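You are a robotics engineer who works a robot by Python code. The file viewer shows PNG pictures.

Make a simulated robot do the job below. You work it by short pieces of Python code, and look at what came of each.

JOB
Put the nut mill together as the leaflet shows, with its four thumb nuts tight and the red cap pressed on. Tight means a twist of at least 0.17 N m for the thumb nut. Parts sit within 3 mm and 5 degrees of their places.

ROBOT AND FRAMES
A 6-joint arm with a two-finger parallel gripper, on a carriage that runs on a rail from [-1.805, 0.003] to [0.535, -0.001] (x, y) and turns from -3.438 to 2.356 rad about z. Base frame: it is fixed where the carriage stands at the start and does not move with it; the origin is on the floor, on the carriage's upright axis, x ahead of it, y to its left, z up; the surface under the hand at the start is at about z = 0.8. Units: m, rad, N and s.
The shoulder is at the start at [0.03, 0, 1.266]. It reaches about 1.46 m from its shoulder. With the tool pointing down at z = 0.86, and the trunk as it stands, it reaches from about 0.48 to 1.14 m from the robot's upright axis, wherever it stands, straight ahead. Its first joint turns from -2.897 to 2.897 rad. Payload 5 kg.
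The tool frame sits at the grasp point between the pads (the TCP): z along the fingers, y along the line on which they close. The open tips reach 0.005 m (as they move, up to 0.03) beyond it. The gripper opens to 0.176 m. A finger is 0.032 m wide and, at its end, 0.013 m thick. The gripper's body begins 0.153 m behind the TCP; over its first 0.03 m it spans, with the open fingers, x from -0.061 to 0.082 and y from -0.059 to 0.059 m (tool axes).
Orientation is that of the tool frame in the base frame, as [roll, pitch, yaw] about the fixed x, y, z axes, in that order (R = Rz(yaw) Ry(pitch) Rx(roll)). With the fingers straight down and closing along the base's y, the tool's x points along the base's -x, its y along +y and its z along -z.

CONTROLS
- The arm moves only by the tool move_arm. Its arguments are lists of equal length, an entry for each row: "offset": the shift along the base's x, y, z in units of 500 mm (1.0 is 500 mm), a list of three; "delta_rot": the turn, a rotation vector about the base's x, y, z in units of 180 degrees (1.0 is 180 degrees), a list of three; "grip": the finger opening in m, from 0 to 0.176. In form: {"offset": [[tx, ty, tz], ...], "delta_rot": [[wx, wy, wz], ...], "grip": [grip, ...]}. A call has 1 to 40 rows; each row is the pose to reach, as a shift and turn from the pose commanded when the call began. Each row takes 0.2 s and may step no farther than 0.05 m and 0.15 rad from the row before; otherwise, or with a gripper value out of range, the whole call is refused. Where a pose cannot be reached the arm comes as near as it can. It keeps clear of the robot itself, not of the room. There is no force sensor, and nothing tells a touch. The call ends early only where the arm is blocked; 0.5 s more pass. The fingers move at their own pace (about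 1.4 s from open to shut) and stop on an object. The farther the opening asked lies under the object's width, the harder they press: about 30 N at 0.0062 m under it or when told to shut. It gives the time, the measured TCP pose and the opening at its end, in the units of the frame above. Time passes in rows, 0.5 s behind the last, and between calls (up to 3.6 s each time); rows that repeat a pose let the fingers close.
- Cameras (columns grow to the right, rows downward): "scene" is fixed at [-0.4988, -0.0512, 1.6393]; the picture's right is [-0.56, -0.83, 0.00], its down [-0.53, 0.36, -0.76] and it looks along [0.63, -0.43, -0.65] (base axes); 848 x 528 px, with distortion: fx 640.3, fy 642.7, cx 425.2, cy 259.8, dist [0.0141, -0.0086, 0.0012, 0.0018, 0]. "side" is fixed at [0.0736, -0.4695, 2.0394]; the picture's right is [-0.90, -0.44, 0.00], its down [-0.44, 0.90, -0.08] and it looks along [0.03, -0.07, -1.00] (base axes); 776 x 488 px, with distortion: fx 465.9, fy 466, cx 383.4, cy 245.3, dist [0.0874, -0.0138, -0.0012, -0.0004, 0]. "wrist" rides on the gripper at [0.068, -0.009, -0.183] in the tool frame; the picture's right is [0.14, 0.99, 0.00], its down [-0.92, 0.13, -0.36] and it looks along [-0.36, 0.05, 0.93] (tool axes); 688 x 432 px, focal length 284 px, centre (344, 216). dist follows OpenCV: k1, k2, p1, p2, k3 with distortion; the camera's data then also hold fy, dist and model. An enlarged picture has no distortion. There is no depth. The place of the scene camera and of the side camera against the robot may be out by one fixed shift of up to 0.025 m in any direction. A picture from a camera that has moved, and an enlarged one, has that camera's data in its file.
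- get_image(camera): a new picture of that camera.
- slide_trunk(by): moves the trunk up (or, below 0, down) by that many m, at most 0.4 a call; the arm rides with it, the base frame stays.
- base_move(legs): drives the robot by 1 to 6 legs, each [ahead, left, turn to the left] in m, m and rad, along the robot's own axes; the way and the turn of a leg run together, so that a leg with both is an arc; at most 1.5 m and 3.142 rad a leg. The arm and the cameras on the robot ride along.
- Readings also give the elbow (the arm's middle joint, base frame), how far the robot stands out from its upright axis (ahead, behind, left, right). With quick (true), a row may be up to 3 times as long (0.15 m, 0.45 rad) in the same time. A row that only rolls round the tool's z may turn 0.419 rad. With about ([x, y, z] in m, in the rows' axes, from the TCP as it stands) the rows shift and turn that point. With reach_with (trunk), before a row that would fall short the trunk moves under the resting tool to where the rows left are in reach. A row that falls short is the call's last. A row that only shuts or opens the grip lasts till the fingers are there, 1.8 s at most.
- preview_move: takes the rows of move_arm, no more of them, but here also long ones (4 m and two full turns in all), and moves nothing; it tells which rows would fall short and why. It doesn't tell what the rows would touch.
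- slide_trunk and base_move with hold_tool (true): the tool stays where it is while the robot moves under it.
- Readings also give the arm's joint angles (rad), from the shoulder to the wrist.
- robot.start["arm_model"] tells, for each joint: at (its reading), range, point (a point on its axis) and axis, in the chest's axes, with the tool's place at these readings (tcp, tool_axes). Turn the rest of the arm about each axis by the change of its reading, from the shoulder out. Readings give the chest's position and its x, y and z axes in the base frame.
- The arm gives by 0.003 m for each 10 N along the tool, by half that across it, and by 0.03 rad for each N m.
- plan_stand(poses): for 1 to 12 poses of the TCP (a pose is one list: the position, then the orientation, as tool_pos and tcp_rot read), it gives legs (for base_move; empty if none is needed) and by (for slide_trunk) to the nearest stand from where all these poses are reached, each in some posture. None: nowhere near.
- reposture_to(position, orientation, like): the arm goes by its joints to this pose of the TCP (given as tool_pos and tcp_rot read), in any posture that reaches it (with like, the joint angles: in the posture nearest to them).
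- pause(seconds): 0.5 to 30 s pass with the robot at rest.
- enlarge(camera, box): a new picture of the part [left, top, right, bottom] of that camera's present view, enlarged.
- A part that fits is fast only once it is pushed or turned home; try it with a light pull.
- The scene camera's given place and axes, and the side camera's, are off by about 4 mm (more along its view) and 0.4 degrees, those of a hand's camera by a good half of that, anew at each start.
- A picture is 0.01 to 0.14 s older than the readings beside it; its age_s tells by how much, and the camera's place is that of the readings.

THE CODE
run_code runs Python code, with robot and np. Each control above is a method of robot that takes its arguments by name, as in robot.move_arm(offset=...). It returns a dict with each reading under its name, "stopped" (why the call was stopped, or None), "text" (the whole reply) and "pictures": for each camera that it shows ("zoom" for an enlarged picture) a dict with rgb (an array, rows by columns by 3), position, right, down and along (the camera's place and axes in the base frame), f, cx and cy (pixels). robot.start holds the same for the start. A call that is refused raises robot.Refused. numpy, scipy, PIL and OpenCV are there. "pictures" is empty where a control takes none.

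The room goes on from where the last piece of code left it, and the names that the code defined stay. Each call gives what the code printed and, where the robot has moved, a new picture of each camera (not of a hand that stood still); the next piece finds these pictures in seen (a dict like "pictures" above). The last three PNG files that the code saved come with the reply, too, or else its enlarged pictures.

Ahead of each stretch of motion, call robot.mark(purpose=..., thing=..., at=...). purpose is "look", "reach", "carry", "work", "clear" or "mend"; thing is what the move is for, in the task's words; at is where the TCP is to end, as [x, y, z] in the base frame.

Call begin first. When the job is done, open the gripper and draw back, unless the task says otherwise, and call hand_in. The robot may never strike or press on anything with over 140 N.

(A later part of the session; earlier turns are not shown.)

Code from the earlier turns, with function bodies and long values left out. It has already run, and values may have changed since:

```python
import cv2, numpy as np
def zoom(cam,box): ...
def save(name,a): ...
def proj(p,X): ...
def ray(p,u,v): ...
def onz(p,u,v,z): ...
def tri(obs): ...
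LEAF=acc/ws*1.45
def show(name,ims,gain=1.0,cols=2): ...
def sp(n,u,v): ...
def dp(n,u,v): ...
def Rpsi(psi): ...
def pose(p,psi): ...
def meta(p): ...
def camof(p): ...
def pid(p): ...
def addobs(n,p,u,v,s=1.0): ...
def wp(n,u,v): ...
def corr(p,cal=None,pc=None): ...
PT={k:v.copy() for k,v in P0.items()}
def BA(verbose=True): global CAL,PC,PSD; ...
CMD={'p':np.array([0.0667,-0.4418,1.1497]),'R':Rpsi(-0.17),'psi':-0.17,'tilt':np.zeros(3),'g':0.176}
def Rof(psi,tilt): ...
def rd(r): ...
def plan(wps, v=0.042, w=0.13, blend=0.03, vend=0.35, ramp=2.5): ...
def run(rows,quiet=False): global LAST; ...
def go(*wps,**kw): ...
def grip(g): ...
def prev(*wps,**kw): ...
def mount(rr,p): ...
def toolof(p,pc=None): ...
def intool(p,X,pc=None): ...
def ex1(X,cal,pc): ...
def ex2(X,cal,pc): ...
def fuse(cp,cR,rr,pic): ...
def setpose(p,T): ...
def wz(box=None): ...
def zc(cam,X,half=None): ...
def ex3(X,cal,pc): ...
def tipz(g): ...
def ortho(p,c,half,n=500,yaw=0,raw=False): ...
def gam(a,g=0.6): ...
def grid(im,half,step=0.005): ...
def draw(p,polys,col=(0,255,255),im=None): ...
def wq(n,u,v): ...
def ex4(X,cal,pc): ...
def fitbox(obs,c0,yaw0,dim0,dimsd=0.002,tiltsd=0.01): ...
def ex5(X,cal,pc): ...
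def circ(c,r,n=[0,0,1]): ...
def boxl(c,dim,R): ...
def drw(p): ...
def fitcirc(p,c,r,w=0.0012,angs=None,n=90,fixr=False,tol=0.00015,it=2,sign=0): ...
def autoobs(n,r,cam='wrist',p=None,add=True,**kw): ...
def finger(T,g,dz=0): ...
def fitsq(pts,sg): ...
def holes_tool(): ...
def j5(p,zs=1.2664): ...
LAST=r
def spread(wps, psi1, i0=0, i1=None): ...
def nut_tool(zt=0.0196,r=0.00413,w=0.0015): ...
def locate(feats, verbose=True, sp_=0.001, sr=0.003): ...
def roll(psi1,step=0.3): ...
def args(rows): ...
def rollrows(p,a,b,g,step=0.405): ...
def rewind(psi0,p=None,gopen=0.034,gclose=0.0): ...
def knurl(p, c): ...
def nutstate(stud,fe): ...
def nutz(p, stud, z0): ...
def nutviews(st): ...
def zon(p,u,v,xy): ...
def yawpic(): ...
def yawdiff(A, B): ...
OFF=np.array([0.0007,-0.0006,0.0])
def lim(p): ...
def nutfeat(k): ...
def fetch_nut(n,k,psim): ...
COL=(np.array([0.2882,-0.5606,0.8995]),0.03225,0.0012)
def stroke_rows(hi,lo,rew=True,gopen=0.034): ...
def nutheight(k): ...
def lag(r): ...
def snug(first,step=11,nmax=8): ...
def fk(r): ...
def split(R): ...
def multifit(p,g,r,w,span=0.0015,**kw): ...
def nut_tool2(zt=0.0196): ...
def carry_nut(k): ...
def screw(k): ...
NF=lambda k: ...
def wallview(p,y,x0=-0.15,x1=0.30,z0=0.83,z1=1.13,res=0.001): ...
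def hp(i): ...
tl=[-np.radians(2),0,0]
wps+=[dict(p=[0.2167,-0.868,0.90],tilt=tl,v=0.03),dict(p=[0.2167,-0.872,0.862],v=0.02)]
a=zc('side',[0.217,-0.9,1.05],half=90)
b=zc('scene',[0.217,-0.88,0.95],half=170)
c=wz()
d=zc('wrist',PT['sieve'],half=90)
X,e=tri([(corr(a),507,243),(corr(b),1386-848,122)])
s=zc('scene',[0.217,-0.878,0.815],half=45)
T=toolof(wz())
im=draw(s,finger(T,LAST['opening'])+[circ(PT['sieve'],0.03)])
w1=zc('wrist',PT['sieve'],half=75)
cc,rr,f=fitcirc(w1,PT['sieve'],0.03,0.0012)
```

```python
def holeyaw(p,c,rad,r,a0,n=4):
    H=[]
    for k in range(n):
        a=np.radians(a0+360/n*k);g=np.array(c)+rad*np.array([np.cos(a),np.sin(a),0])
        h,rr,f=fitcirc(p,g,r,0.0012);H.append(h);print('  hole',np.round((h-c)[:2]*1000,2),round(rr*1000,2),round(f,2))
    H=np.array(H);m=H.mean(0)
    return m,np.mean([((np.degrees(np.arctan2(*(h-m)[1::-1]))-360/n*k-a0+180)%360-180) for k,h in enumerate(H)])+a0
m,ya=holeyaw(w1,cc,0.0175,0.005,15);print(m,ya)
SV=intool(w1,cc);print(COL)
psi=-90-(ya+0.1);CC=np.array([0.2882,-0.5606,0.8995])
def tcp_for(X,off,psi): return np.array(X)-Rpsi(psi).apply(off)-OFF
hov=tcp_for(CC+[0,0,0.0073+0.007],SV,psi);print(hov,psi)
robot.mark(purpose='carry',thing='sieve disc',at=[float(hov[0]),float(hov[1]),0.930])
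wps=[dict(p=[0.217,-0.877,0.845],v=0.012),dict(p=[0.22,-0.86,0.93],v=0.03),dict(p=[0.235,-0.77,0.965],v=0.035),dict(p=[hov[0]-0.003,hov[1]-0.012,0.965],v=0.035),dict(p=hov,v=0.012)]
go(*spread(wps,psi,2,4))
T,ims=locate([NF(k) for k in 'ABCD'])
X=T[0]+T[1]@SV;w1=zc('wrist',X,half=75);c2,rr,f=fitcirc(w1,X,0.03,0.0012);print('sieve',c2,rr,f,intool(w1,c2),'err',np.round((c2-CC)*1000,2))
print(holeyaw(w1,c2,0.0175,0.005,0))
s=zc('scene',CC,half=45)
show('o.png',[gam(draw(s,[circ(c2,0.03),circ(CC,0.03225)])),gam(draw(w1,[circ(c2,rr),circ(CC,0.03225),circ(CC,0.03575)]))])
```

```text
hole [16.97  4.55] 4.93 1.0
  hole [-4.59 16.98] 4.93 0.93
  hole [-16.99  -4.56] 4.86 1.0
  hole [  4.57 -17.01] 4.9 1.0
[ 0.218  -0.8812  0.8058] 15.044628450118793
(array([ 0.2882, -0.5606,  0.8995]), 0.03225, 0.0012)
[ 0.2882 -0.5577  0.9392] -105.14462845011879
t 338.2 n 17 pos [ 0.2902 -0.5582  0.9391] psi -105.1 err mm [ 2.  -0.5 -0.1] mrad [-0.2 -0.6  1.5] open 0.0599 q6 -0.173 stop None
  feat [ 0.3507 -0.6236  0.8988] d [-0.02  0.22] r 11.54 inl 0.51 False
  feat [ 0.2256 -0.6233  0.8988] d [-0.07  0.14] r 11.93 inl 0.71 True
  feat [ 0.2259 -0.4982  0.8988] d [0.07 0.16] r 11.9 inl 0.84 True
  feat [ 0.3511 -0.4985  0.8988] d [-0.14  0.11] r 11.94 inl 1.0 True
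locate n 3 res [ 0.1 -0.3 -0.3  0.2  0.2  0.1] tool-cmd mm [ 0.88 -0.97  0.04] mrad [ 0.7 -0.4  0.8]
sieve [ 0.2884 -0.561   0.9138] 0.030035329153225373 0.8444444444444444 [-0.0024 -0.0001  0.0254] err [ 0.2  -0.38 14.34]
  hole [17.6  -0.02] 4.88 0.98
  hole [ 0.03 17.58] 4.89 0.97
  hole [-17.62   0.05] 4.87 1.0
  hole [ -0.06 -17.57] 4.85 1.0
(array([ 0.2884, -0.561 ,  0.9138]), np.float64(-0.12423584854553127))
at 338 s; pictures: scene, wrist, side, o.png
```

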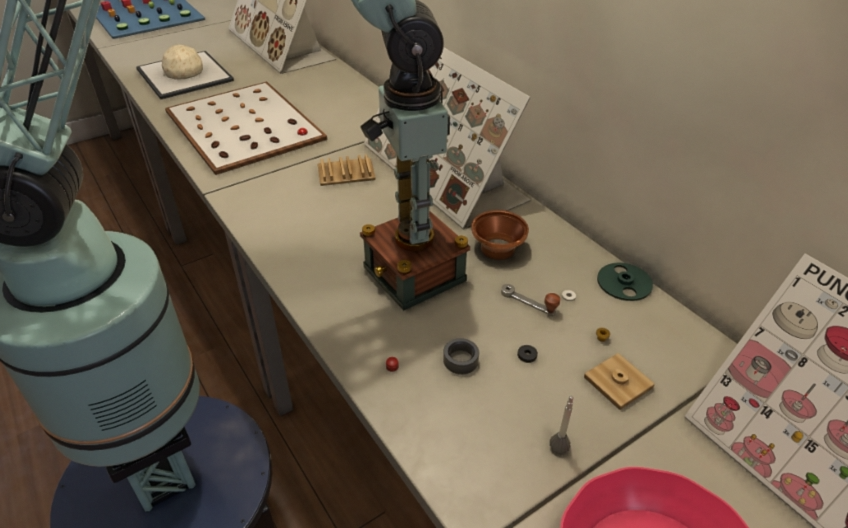

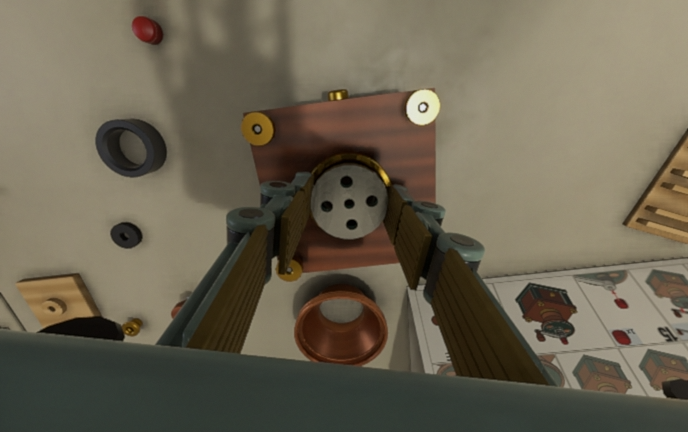

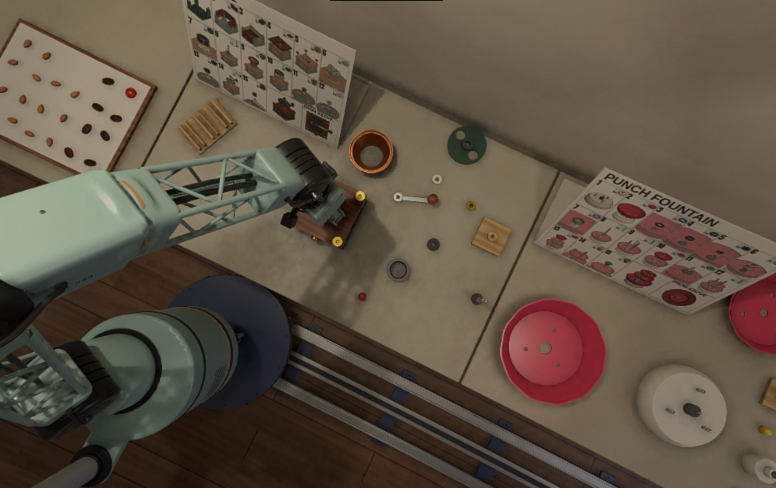

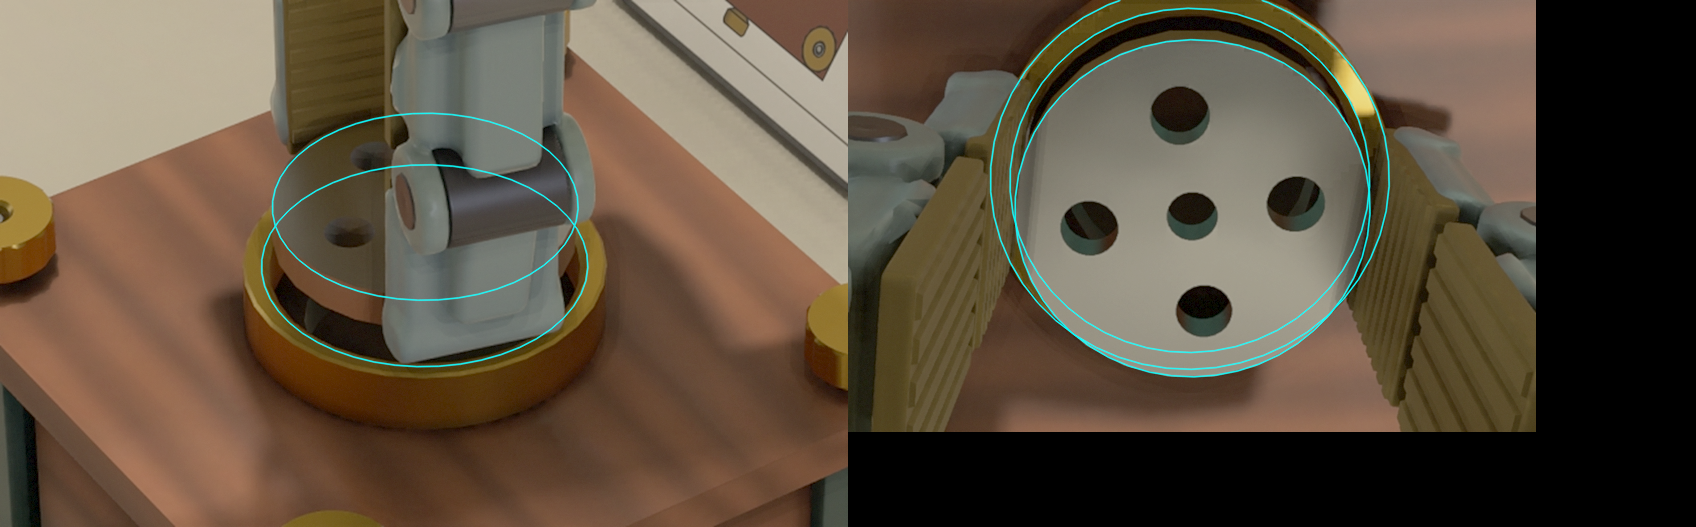

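```python
p=CMD['p']+np.r_[-(c2-CC)[:2],0];p[2]=0.9301
go(dict(p=p,v=0.004))
robot.mark(purpose='clear',thing='sieve disc',at=[float(p[0]),float(p[1]),0.9301])
grip(0.070)
T,ims=locate([NF(k) for k in 'ABCD'],verbose=False)
X=np.array([CC[0],CC[1],0.8935]);w1=zc('wrist',X,half=75);s=zc('scene',CC,half=45)
print(holeyaw(w1,X,0.0176,0.005,0))
show('o.png',[gam(draw(s,[circ(X,0.03)])),gam(draw(w1,[circ(X,0.03),circ(X,0.0043)]))])
```

```text
t 339.2 n 4 pos [ 0.2898 -0.5574  0.9314] psi -105.1 err mm [ 1.8 -0.1  1.3] mrad [-0.4 -1.5  1.5] open 0.0599 q6 -0.176 stop None
t 339.8 n 1 pos [ 0.2894 -0.5573  0.9308] psi -105.1 err mm [1.4 0.  0.7] mrad [ 1.5 -2.1  1.5] open 0.0696 q6 -0.176 stop None
locate n 3 res [ 0.  -0.3 -0.1  0.2  0.1  0.1] tool-cmd mm [ 1.07 -0.91 -0.12] mrad [ 1.  -2.2  0.3]
  hole [17.8  -0.01] 4.87 1.0
  hole [ 0.26 17.61] 4.89 0.99
  hole [-17.36   0.1 ] 4.86 0.99
  hole [  0.15 -17.52] 4.85 1.0
(array([ 0.2884, -0.5606,  0.8935]), np.float64(-0.18056619895108383))
at 340 s; pictures: scene, wrist, side, o.png
```

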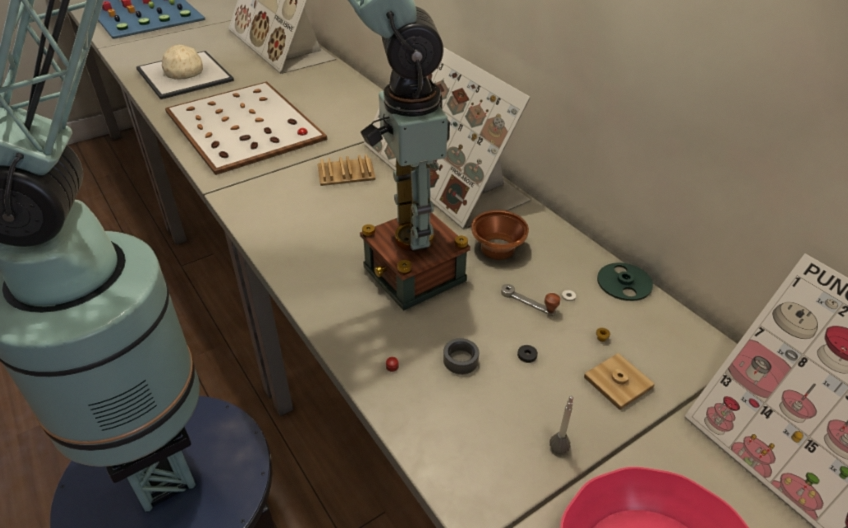

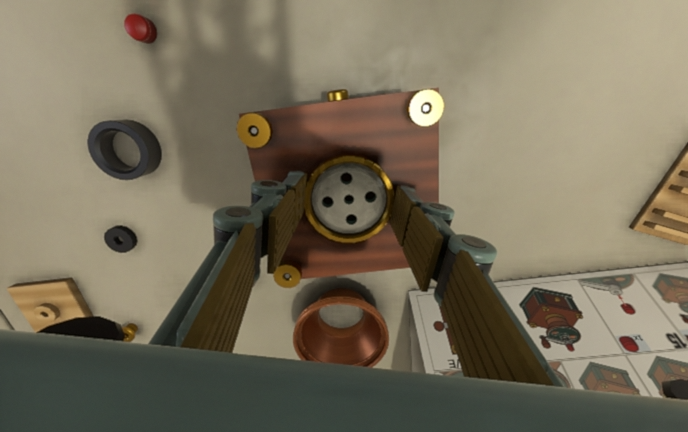

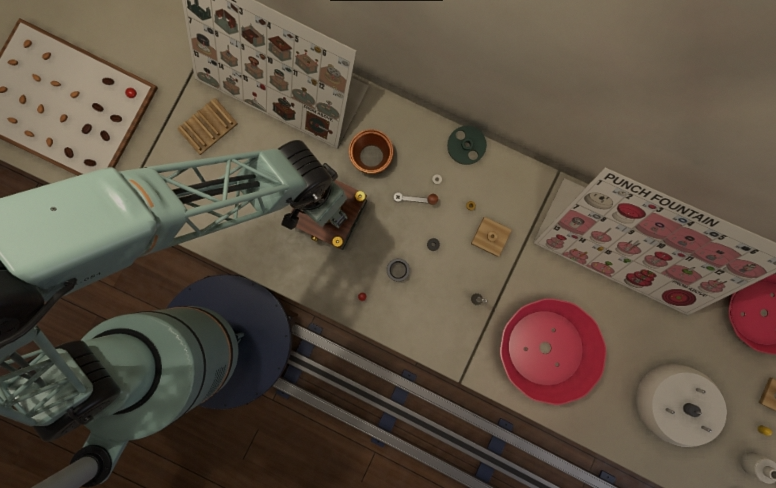

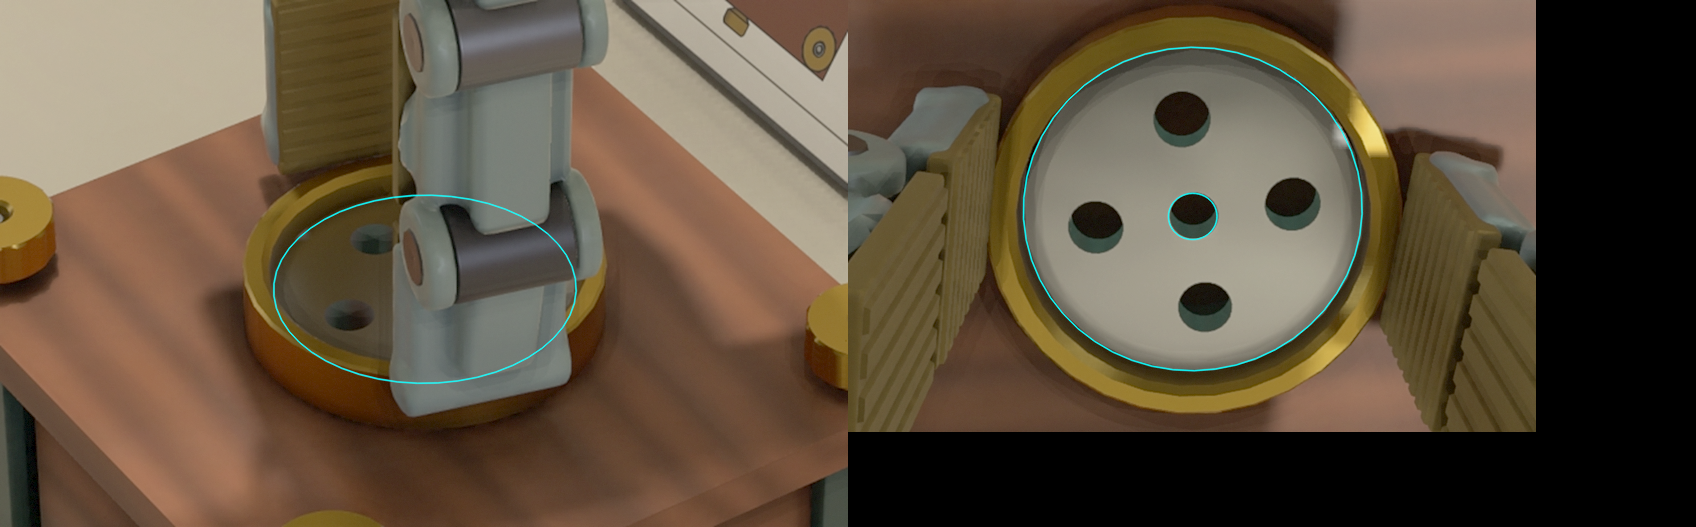

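```python
SIEVEC=np.array([0.2884,-0.5606,0.8935])
ims=[gam(zc('wrist',PT['ring']-[0,0,0.01],half=58)['rgb']),gam(zc('scene',PT['ring']-[0,0,0.01],half=35)['rgb']),gam(zc('side',PT['ring']-[0,0,0.01],half=25)['rgb']),gam(zc('scene',PT['shafttop']-[0,0,0.06],half=70)['rgb'])]
show('o.png',ims)
show('o2.png',[gam(zc('scene',PT[k],half=28)['rgb']) for k in('bush','cap','wheel','washer')])
print(LEAF.shape)
```

```text
(1700, 2400, 3)
at 340 s; pictures: o.png, o2.png
```

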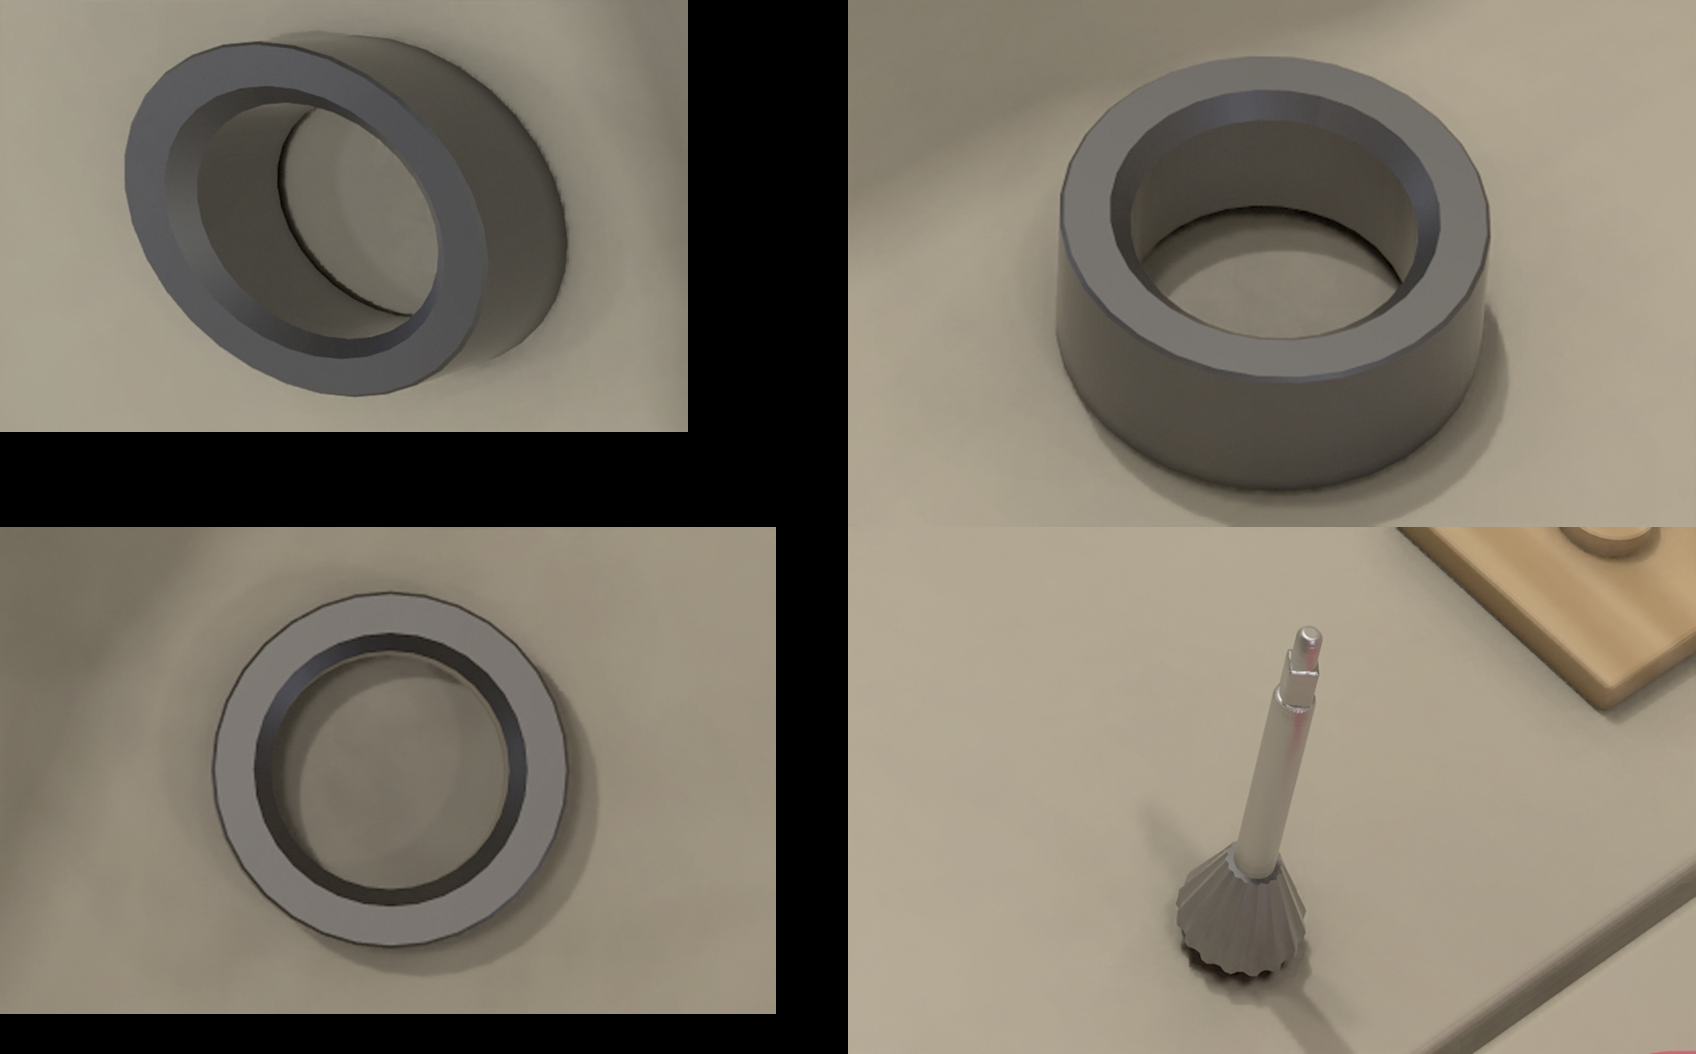

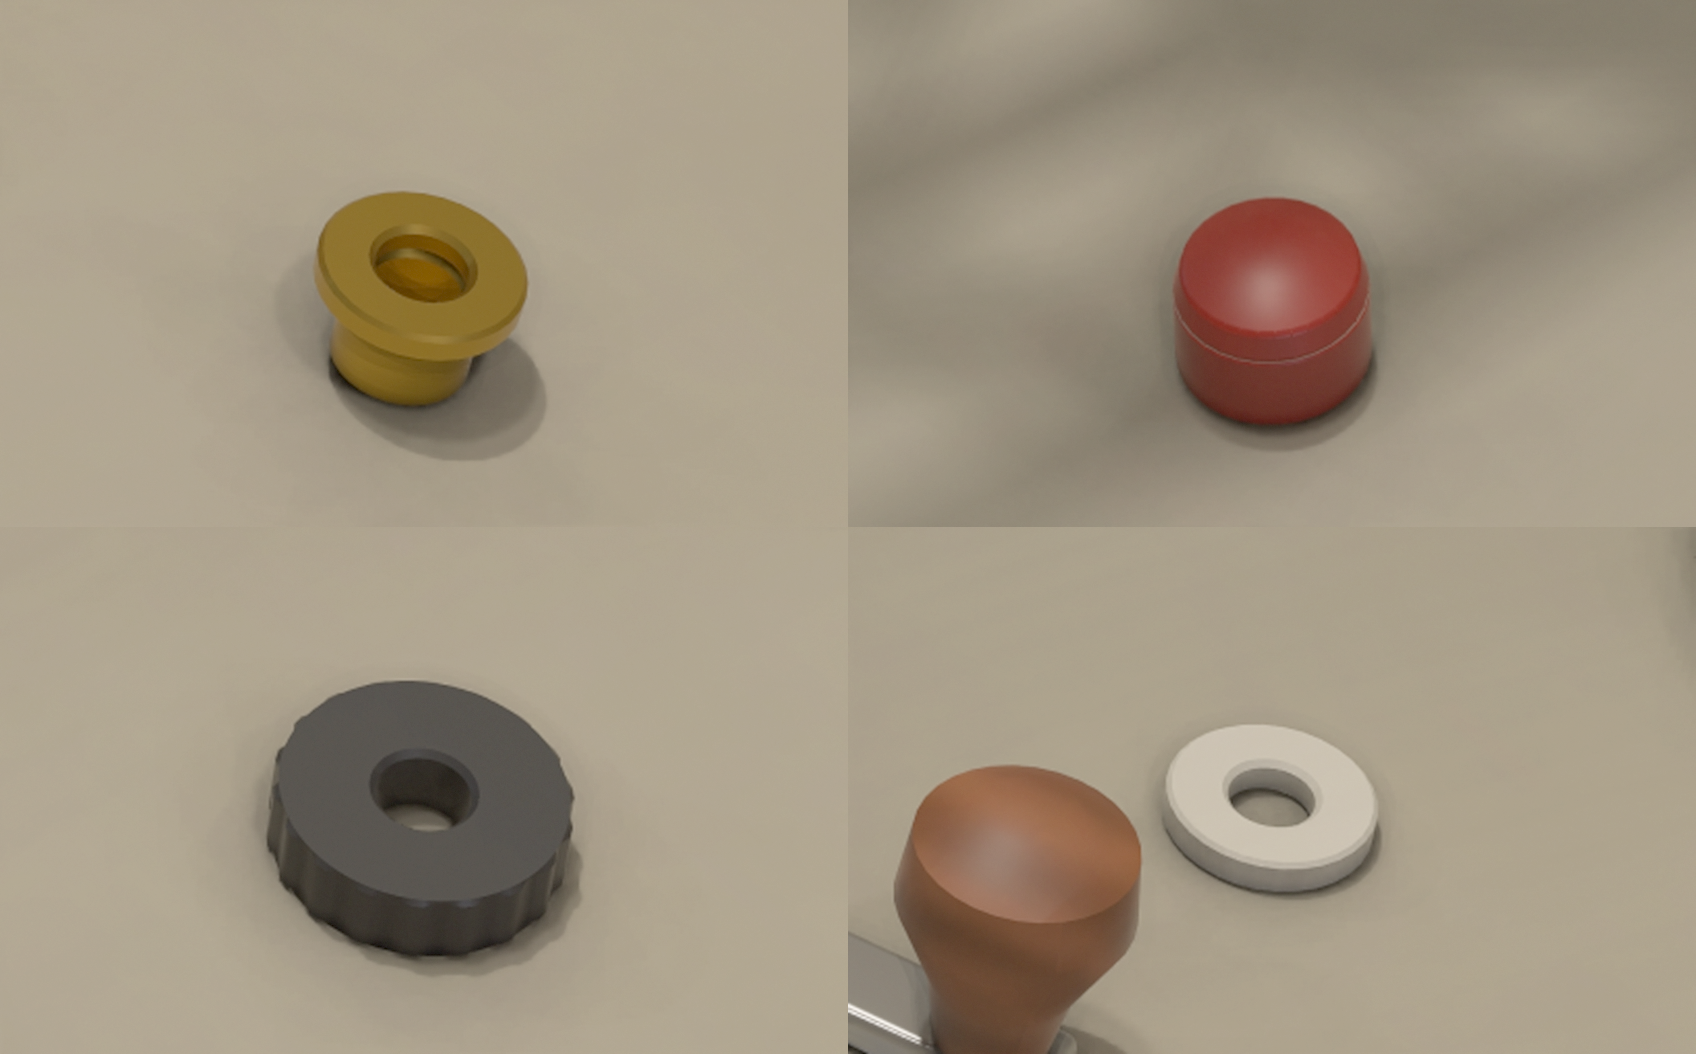

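```python
st=PT['shafttop']
s1=zc('scene',st-[0,0,0.012],half=22);s2=zc('side',st-[0,0,0.012],half=14);s3=zc('scene',st-[0,0,0.105],half=28)
def ticks(p,xy,zs,r):
    return draw(p,[circ([xy[0],xy[1],z],rr) for z,rr in zip(zs,r)])
show('o.png',[gam(s1['rgb']),gam(s2['rgb']),gam(s3['rgb']),gam(grid(ortho(s2,st-[0,0,0.011],0.012,488),0.012,0.002))])
```

```text
at 340 s; pictures: o.png
```

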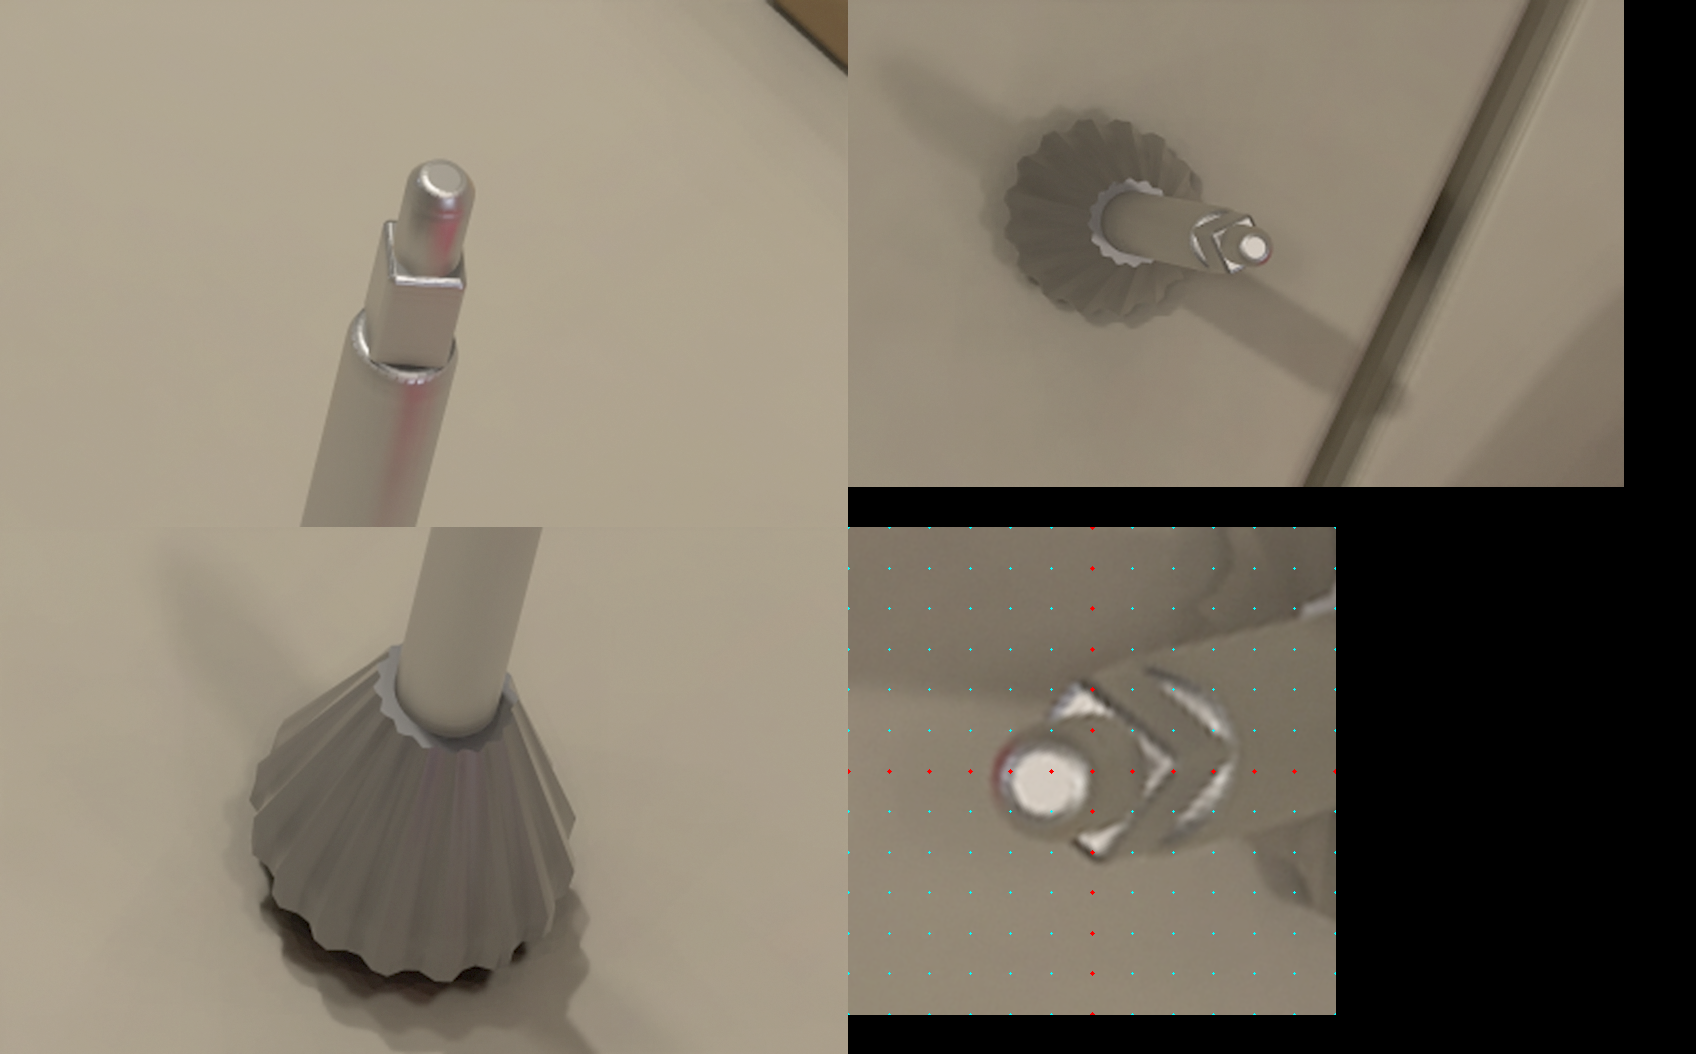

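```python
X,e=tri([(corr(s1),441,179),(corr(s2),1253-848,246)]);print('top',X,e)
for nm,p,u,v in(('sq top',s1,427,252),('shoulder',s1,404,337),('cone top',s3,447,697-527),('cone base',s3,413,850-527)):
    print(nm,zon(p,u,v,X))
A=onz(corr(s1),392,281,0.9085);B=onz(corr(s1),462,286,0.9085);C_=onz(corr(s1),388,221,0.9085);print(A,B,C_,np.degrees(np.arctan2(*(B-A)[1::-1])),np.linalg.norm(B-A),np.linalg.norm(C_-A))
im1=draw(s1,[circ([X[0],X[1],0.9085],0.0045),circ([X[0],X[1],0.8985],0.0048),circ([X[0],X[1],0.9175],0.003)])
im3=draw(s3,[circ([X[0],X[1],0.8295],0.0048),circ([X[0],X[1],0.8295],0.0075),circ([X[0],X[1],0.8055],0.0185)])
show('o.png',[gam(im1),gam(im3)])
```

```text
top [-0.1565 -0.525   0.9189] [4.278421436838462e-05, 4.2784214368226426e-05]
sq top [-0.1567 -0.5251  0.9086]
shoulder [-0.1565 -0.525   0.8961]
cone top [-0.1567 -0.5251  0.8295]
cone base [-0.1569 -0.5253  0.8038]
[-0.1572 -0.5204  0.9085] [-0.1611 -0.5251  0.9085] [-0.1522 -0.5247  0.9085] -129.2731408461569 0.006154739132590072 0.006588120185103913
at 340 s; pictures: o.png
```

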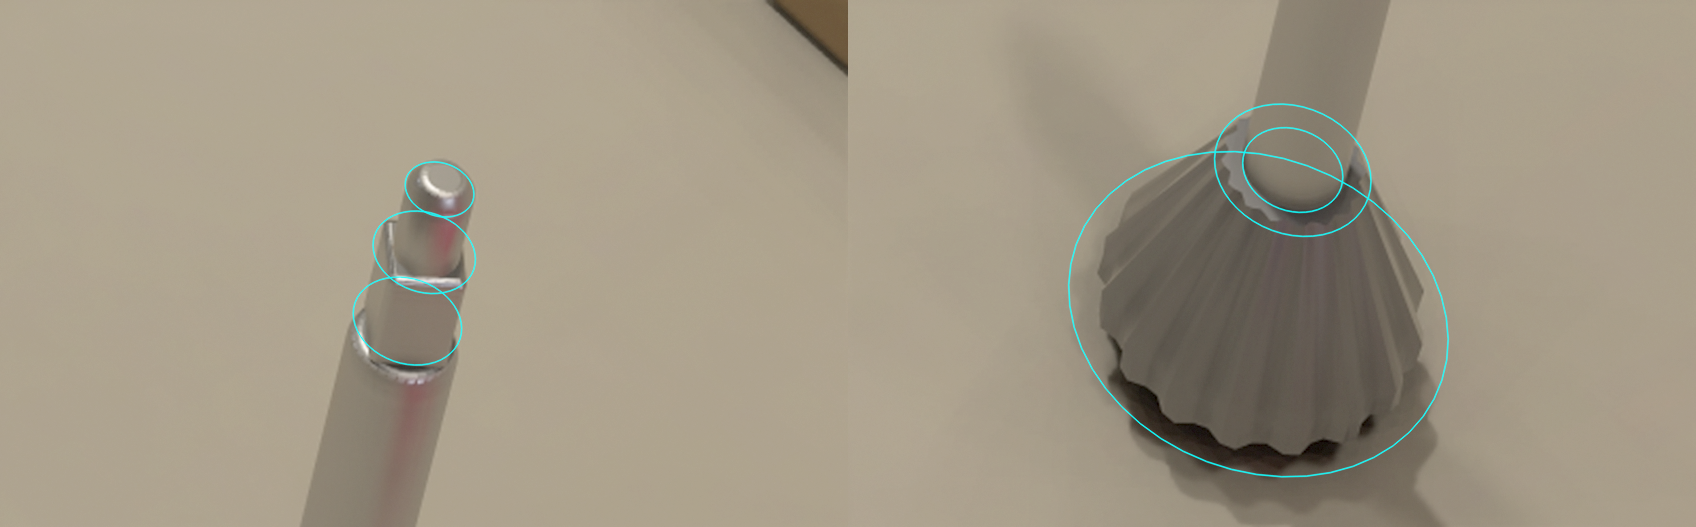

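```python
PT['shafttop']=np.array([-0.1565,-0.525,0.9189])
R_=PT['ring'];gp=np.array([R_[0],R_[1],0.8385])-OFF
robot.mark(purpose='reach',thing='ring burr',at=[float(v) for v in gp])
p0=CMD['p'].copy()
wps=[dict(p=p0+[0,0,0.025],v=0.025),dict(p=[0.13,-0.52,0.955],g=0.078),dict(p=gp+[0.002,0,0.05],v=0.035),dict(p=gp,v=0.018)]
go(*spread(wps,-80,1,3))
grip(0.0)
w1=zc('wrist',R_,half=80);cc,rr,f=fitcirc(w1,R_,0.0295,0.0012);c3,r3,f3=fitcirc(w1,cc,0.0228,0.0012)
RV=intool(w1,c3);print(cc,rr,f,c3,r3,f3,intool(w1,cc),RV)
s=zc('scene',R_,half=50)
show('o.png',[gam(draw(s,[circ(cc,rr)])),gam(draw(w1,[circ(cc,rr),circ(c3,r3)]))])
```

```text
t 342.7 n 12 pos [ 0.0611 -0.503   0.839 ] psi -80.0 err mm [ 1.1 -0.2  0.5] mrad [ 0.3 -1.6 -3.3] open 0.0778 q6 -0.946 stop None
t 343.8 n 1 pos [ 0.0612 -0.503   0.8389] psi -80.0 err mm [ 1.2 -0.2  0.4] mrad [ 0.3 -1.6 -3.3] open 0.058 q6 -0.944 stop None
[ 0.0608 -0.5035  0.822 ] 0.029856035653250436 0.7777777777777778 [ 0.0608 -0.5037  0.822 ] 0.022925501428134456 0.8555555555555555 [-0.0001 -0.0001  0.0168] [-0.0003 -0.0001  0.0168]
at 344 s; pictures: scene, wrist, side, o.png
```

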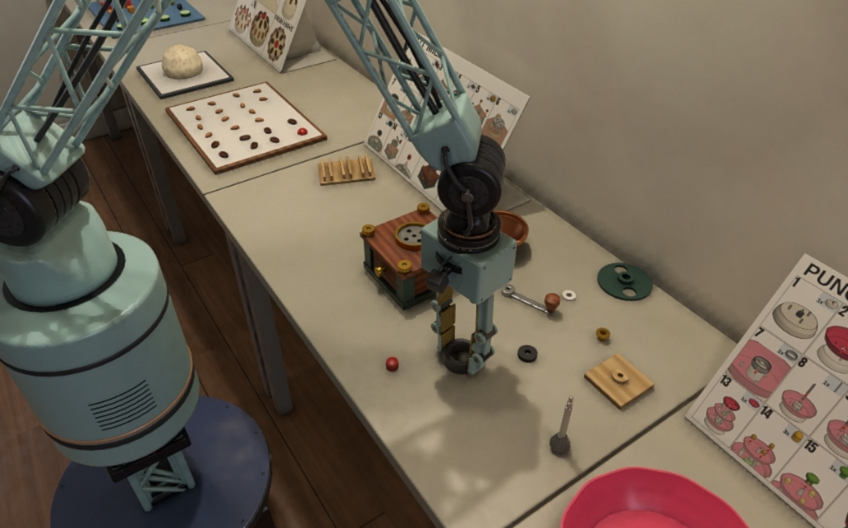

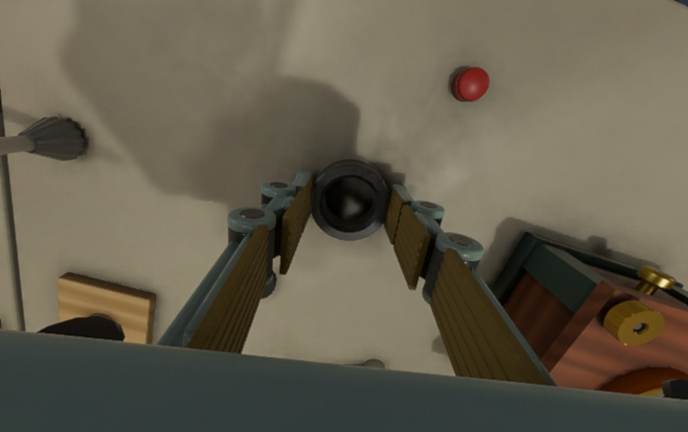

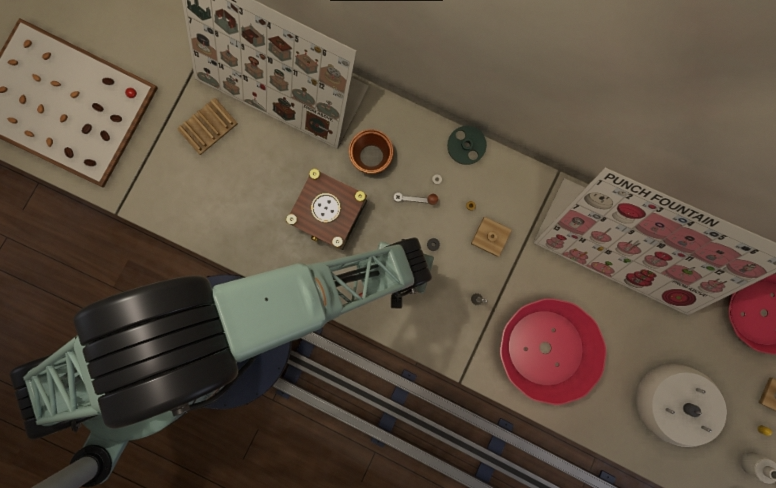

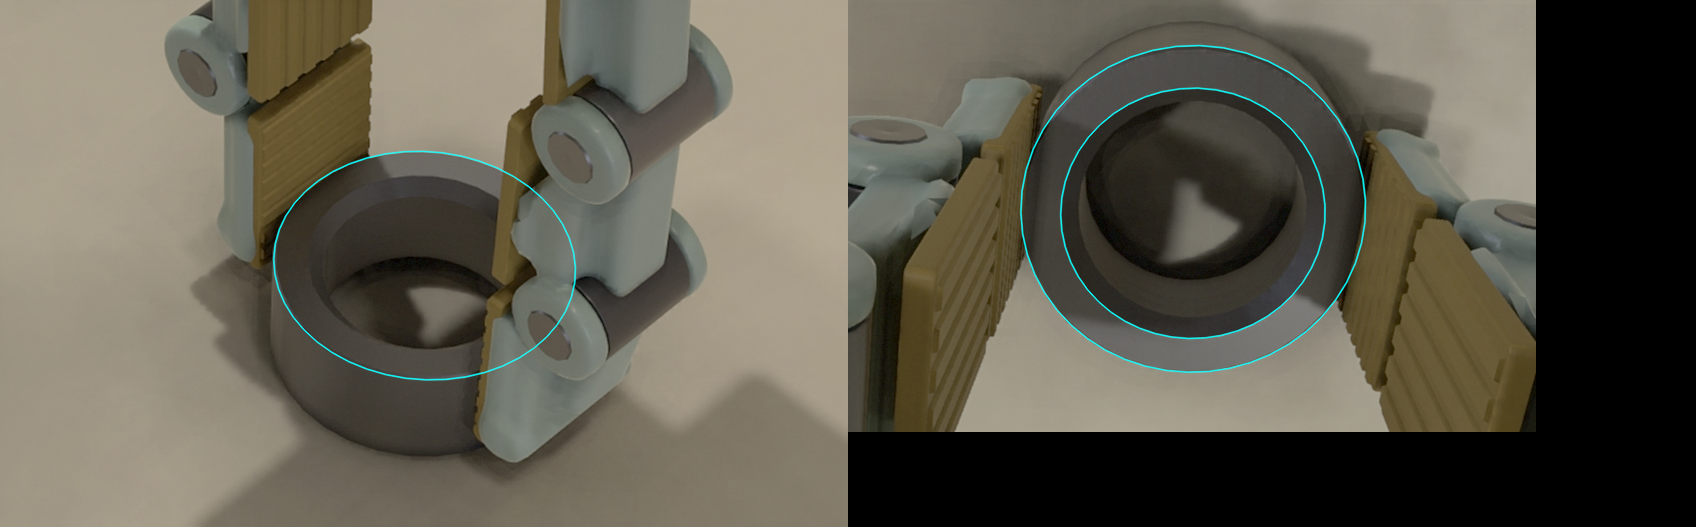

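```python
OFF=np.array([0.0008,-0.0008,0]);RV=np.array([-0.0002,-0.0001,0.0168])
hov=tcp_for(CC+[0,0,0.0235+0.005],RV,-80)
robot.mark(purpose='carry',thing='ring burr',at=[float(hov[0]),float(hov[1]),0.9338])
p0=CMD['p'].copy()
go(dict(p=p0+[0,0,0.015],v=0.015),dict(p=[0.11,-0.515,0.955],v=0.035),dict(p=[0.17,-0.53,0.972],v=0.035),dict(p=[hov[0]-0.008,hov[1]+0.002,0.970],v=0.035),dict(p=hov,v=0.012))
T,ims=locate([NF(k) for k in 'ABCD'])
X=T[0]+T[1]@RV;w1=zc('wrist',X,half=85);c2,rr,f=fitcirc(w1,X,0.0229,0.0012);print('ring',c2,rr,f,intool(w1,c2),'err',np.round((c2-CC)*1000,2))
s=zc('scene',CC+[0,0,0.01],half=45)
show('o.png',[gam(draw(s,[circ(c2,0.03),circ(c2-[0,0,0.0235],0.03),circ(CC,0.03225)])),gam(draw(w1,[circ(c2,rr),circ(CC,0.03225),circ(CC,0.03575)]))])
```

```text
t 347.1 n 14 pos [ 0.2864 -0.561   0.9456] psi -80.0 err mm [-1.1 -1.4  0.8] mrad [ 2.2 -1.2 -3.3] open 0.058 q6 -0.611 stop None
  feat [ 0.3507 -0.6236  0.8988] d [-0.58 -0.3 ] r 11.96 inl 0.73 True
  feat [ 0.2256 -0.6233  0.8988] d [ 0.17 -0.03] r 11.21 inl 0.47 False
  feat [ 0.2259 -0.4982  0.8988] d [-0.53  0.02] r 11.93 inl 1.0 True
  feat [ 0.3511 -0.4985  0.8988] d [-0.6  -0.12] r 11.94 inl 1.0 True
locate n 3 res [-0.  -0.4 -0.3  0.2  0.3  0.2] tool-cmd mm [ 0.41 -1.43  0.05] mrad [ 2.  -1.3 -1.1]
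ring [ 0.2879 -0.5613  0.928 ] 0.022933730043965567 0.9777777777777777 [-0.0003 -0.0001  0.0168] err [-0.34 -0.67 28.55]
at 347 s; pictures: scene, wrist, side, o.png
```

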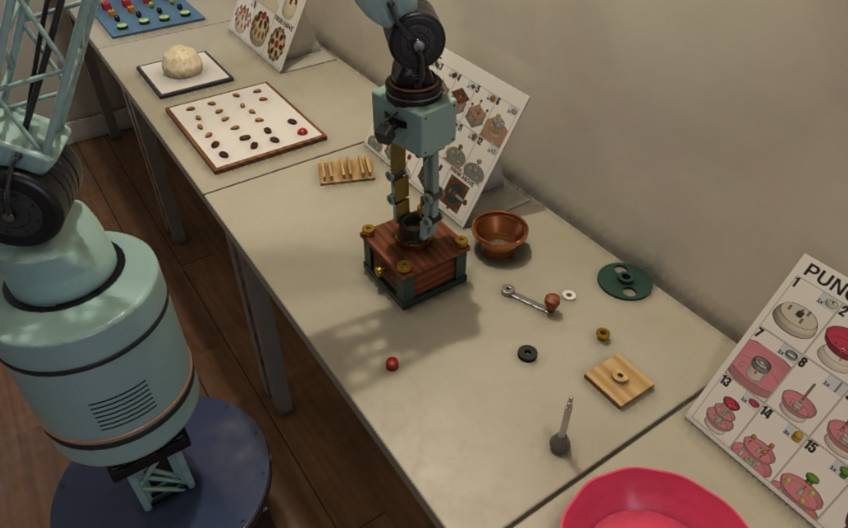

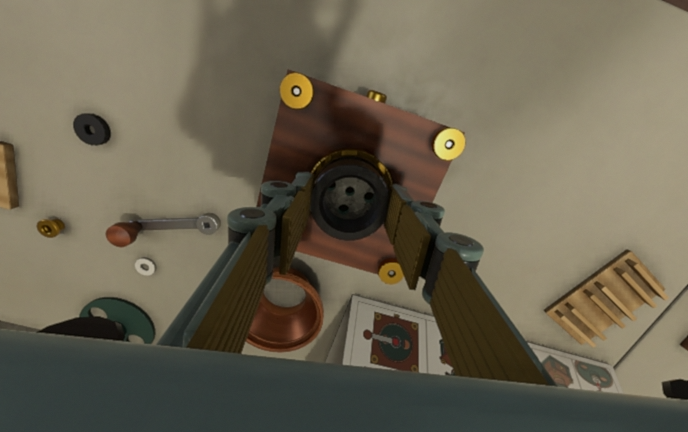

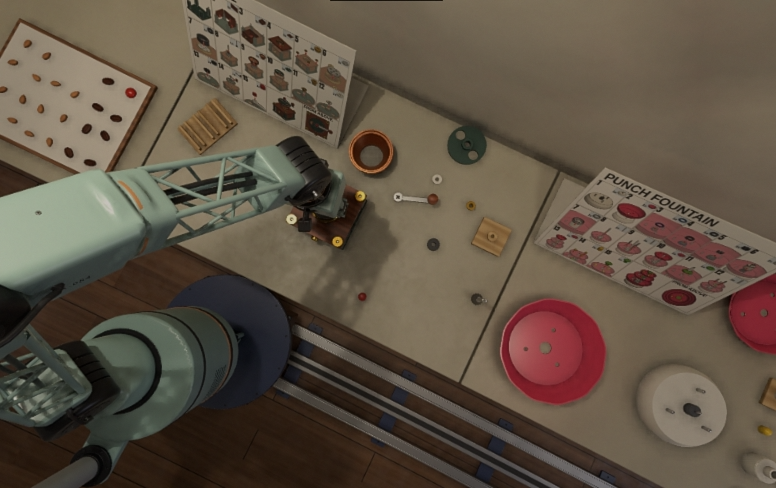

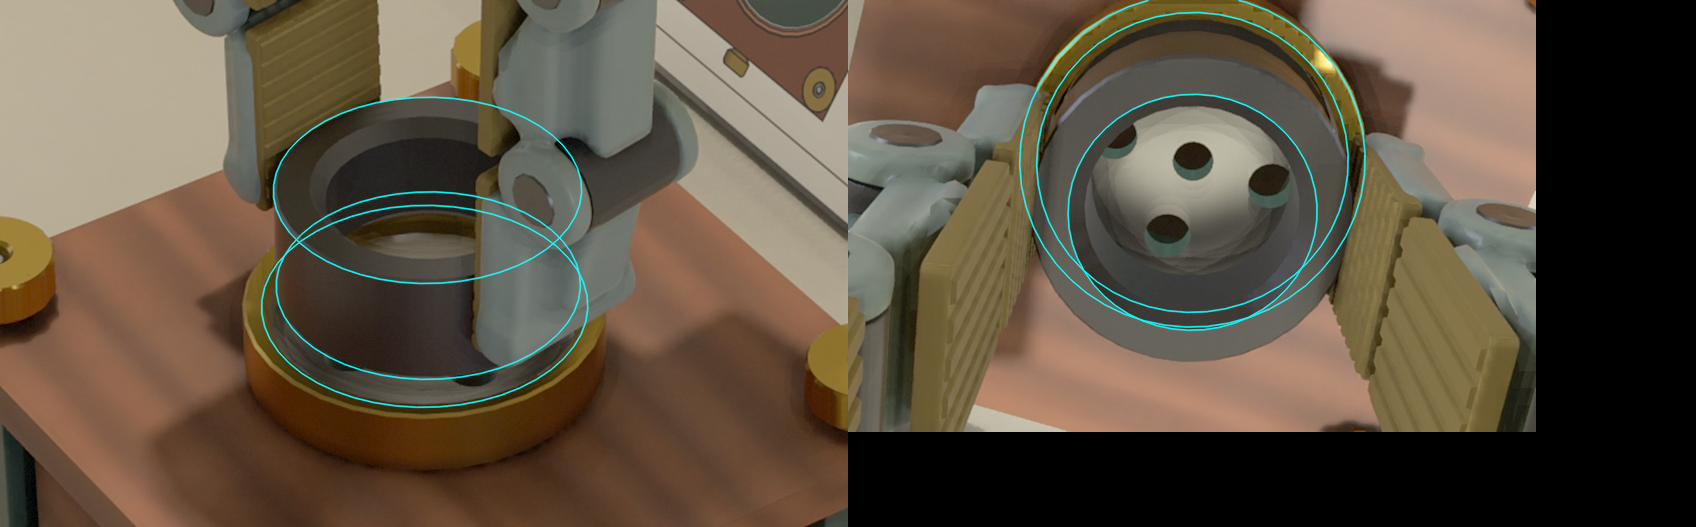

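```python
p=CMD['p']+np.r_[-(c2-CC)[:2],0];p1=p.copy();p1[2]=0.941;p[2]=0.9337
go(dict(p=p1,v=0.004),dict(p=p,v=0.004))
robot.mark(purpose='clear',thing='ring burr',at=[float(v) for v in p])
grip(0.072)
T,ims=locate([NF(k) for k in 'ABCD'],verbose=False)
X=np.array([CC[0],CC[1],0.917]);w1=zc('wrist',X,half=85);s=zc('scene',X-[0,0,0.01],half=45)
c2,rr,f=fitcirc(w1,X,0.0229,0.0012);print(c2,rr,f)
c3,r3,f=fitcirc(w1,SIEVEC,0.0043,0.0012);print('sieve hole',c3,r3,f)
show('o.png',[gam(draw(s,[circ(c2,0.0295)])),gam(draw(w1,[circ(c2,rr),circ(c3,r3)]))])
```

```text
t 348.6 n 5 pos [ 0.2884 -0.5586  0.9353] psi -80.0 err mm [0.6 0.3 1.6] mrad [ 0.3 -1.6 -3.3] open 0.058 q6 -0.613 stop None
t 349.1 n 1 pos [ 0.2881 -0.559   0.9344] psi -80.0 err mm [ 0.3 -0.1  0.7] mrad [ 0.3 -1.6 -3.3] open 0.0716 q6 -0.613 stop None
locate n 3 res [-0.  -0.4 -0.2  0.2  0.2  0.2] tool-cmd mm [ 0.54 -1.03 -0.16] mrad [ 1.  -0.6 -1.2]
[ 0.2884 -0.5605  0.917 ] 0.023027285030562363 1.0
sieve hole [ 0.2884 -0.5605  0.8935] 0.004237783086345785 1.0
at 349 s; pictures: scene, wrist, side, o.png
```

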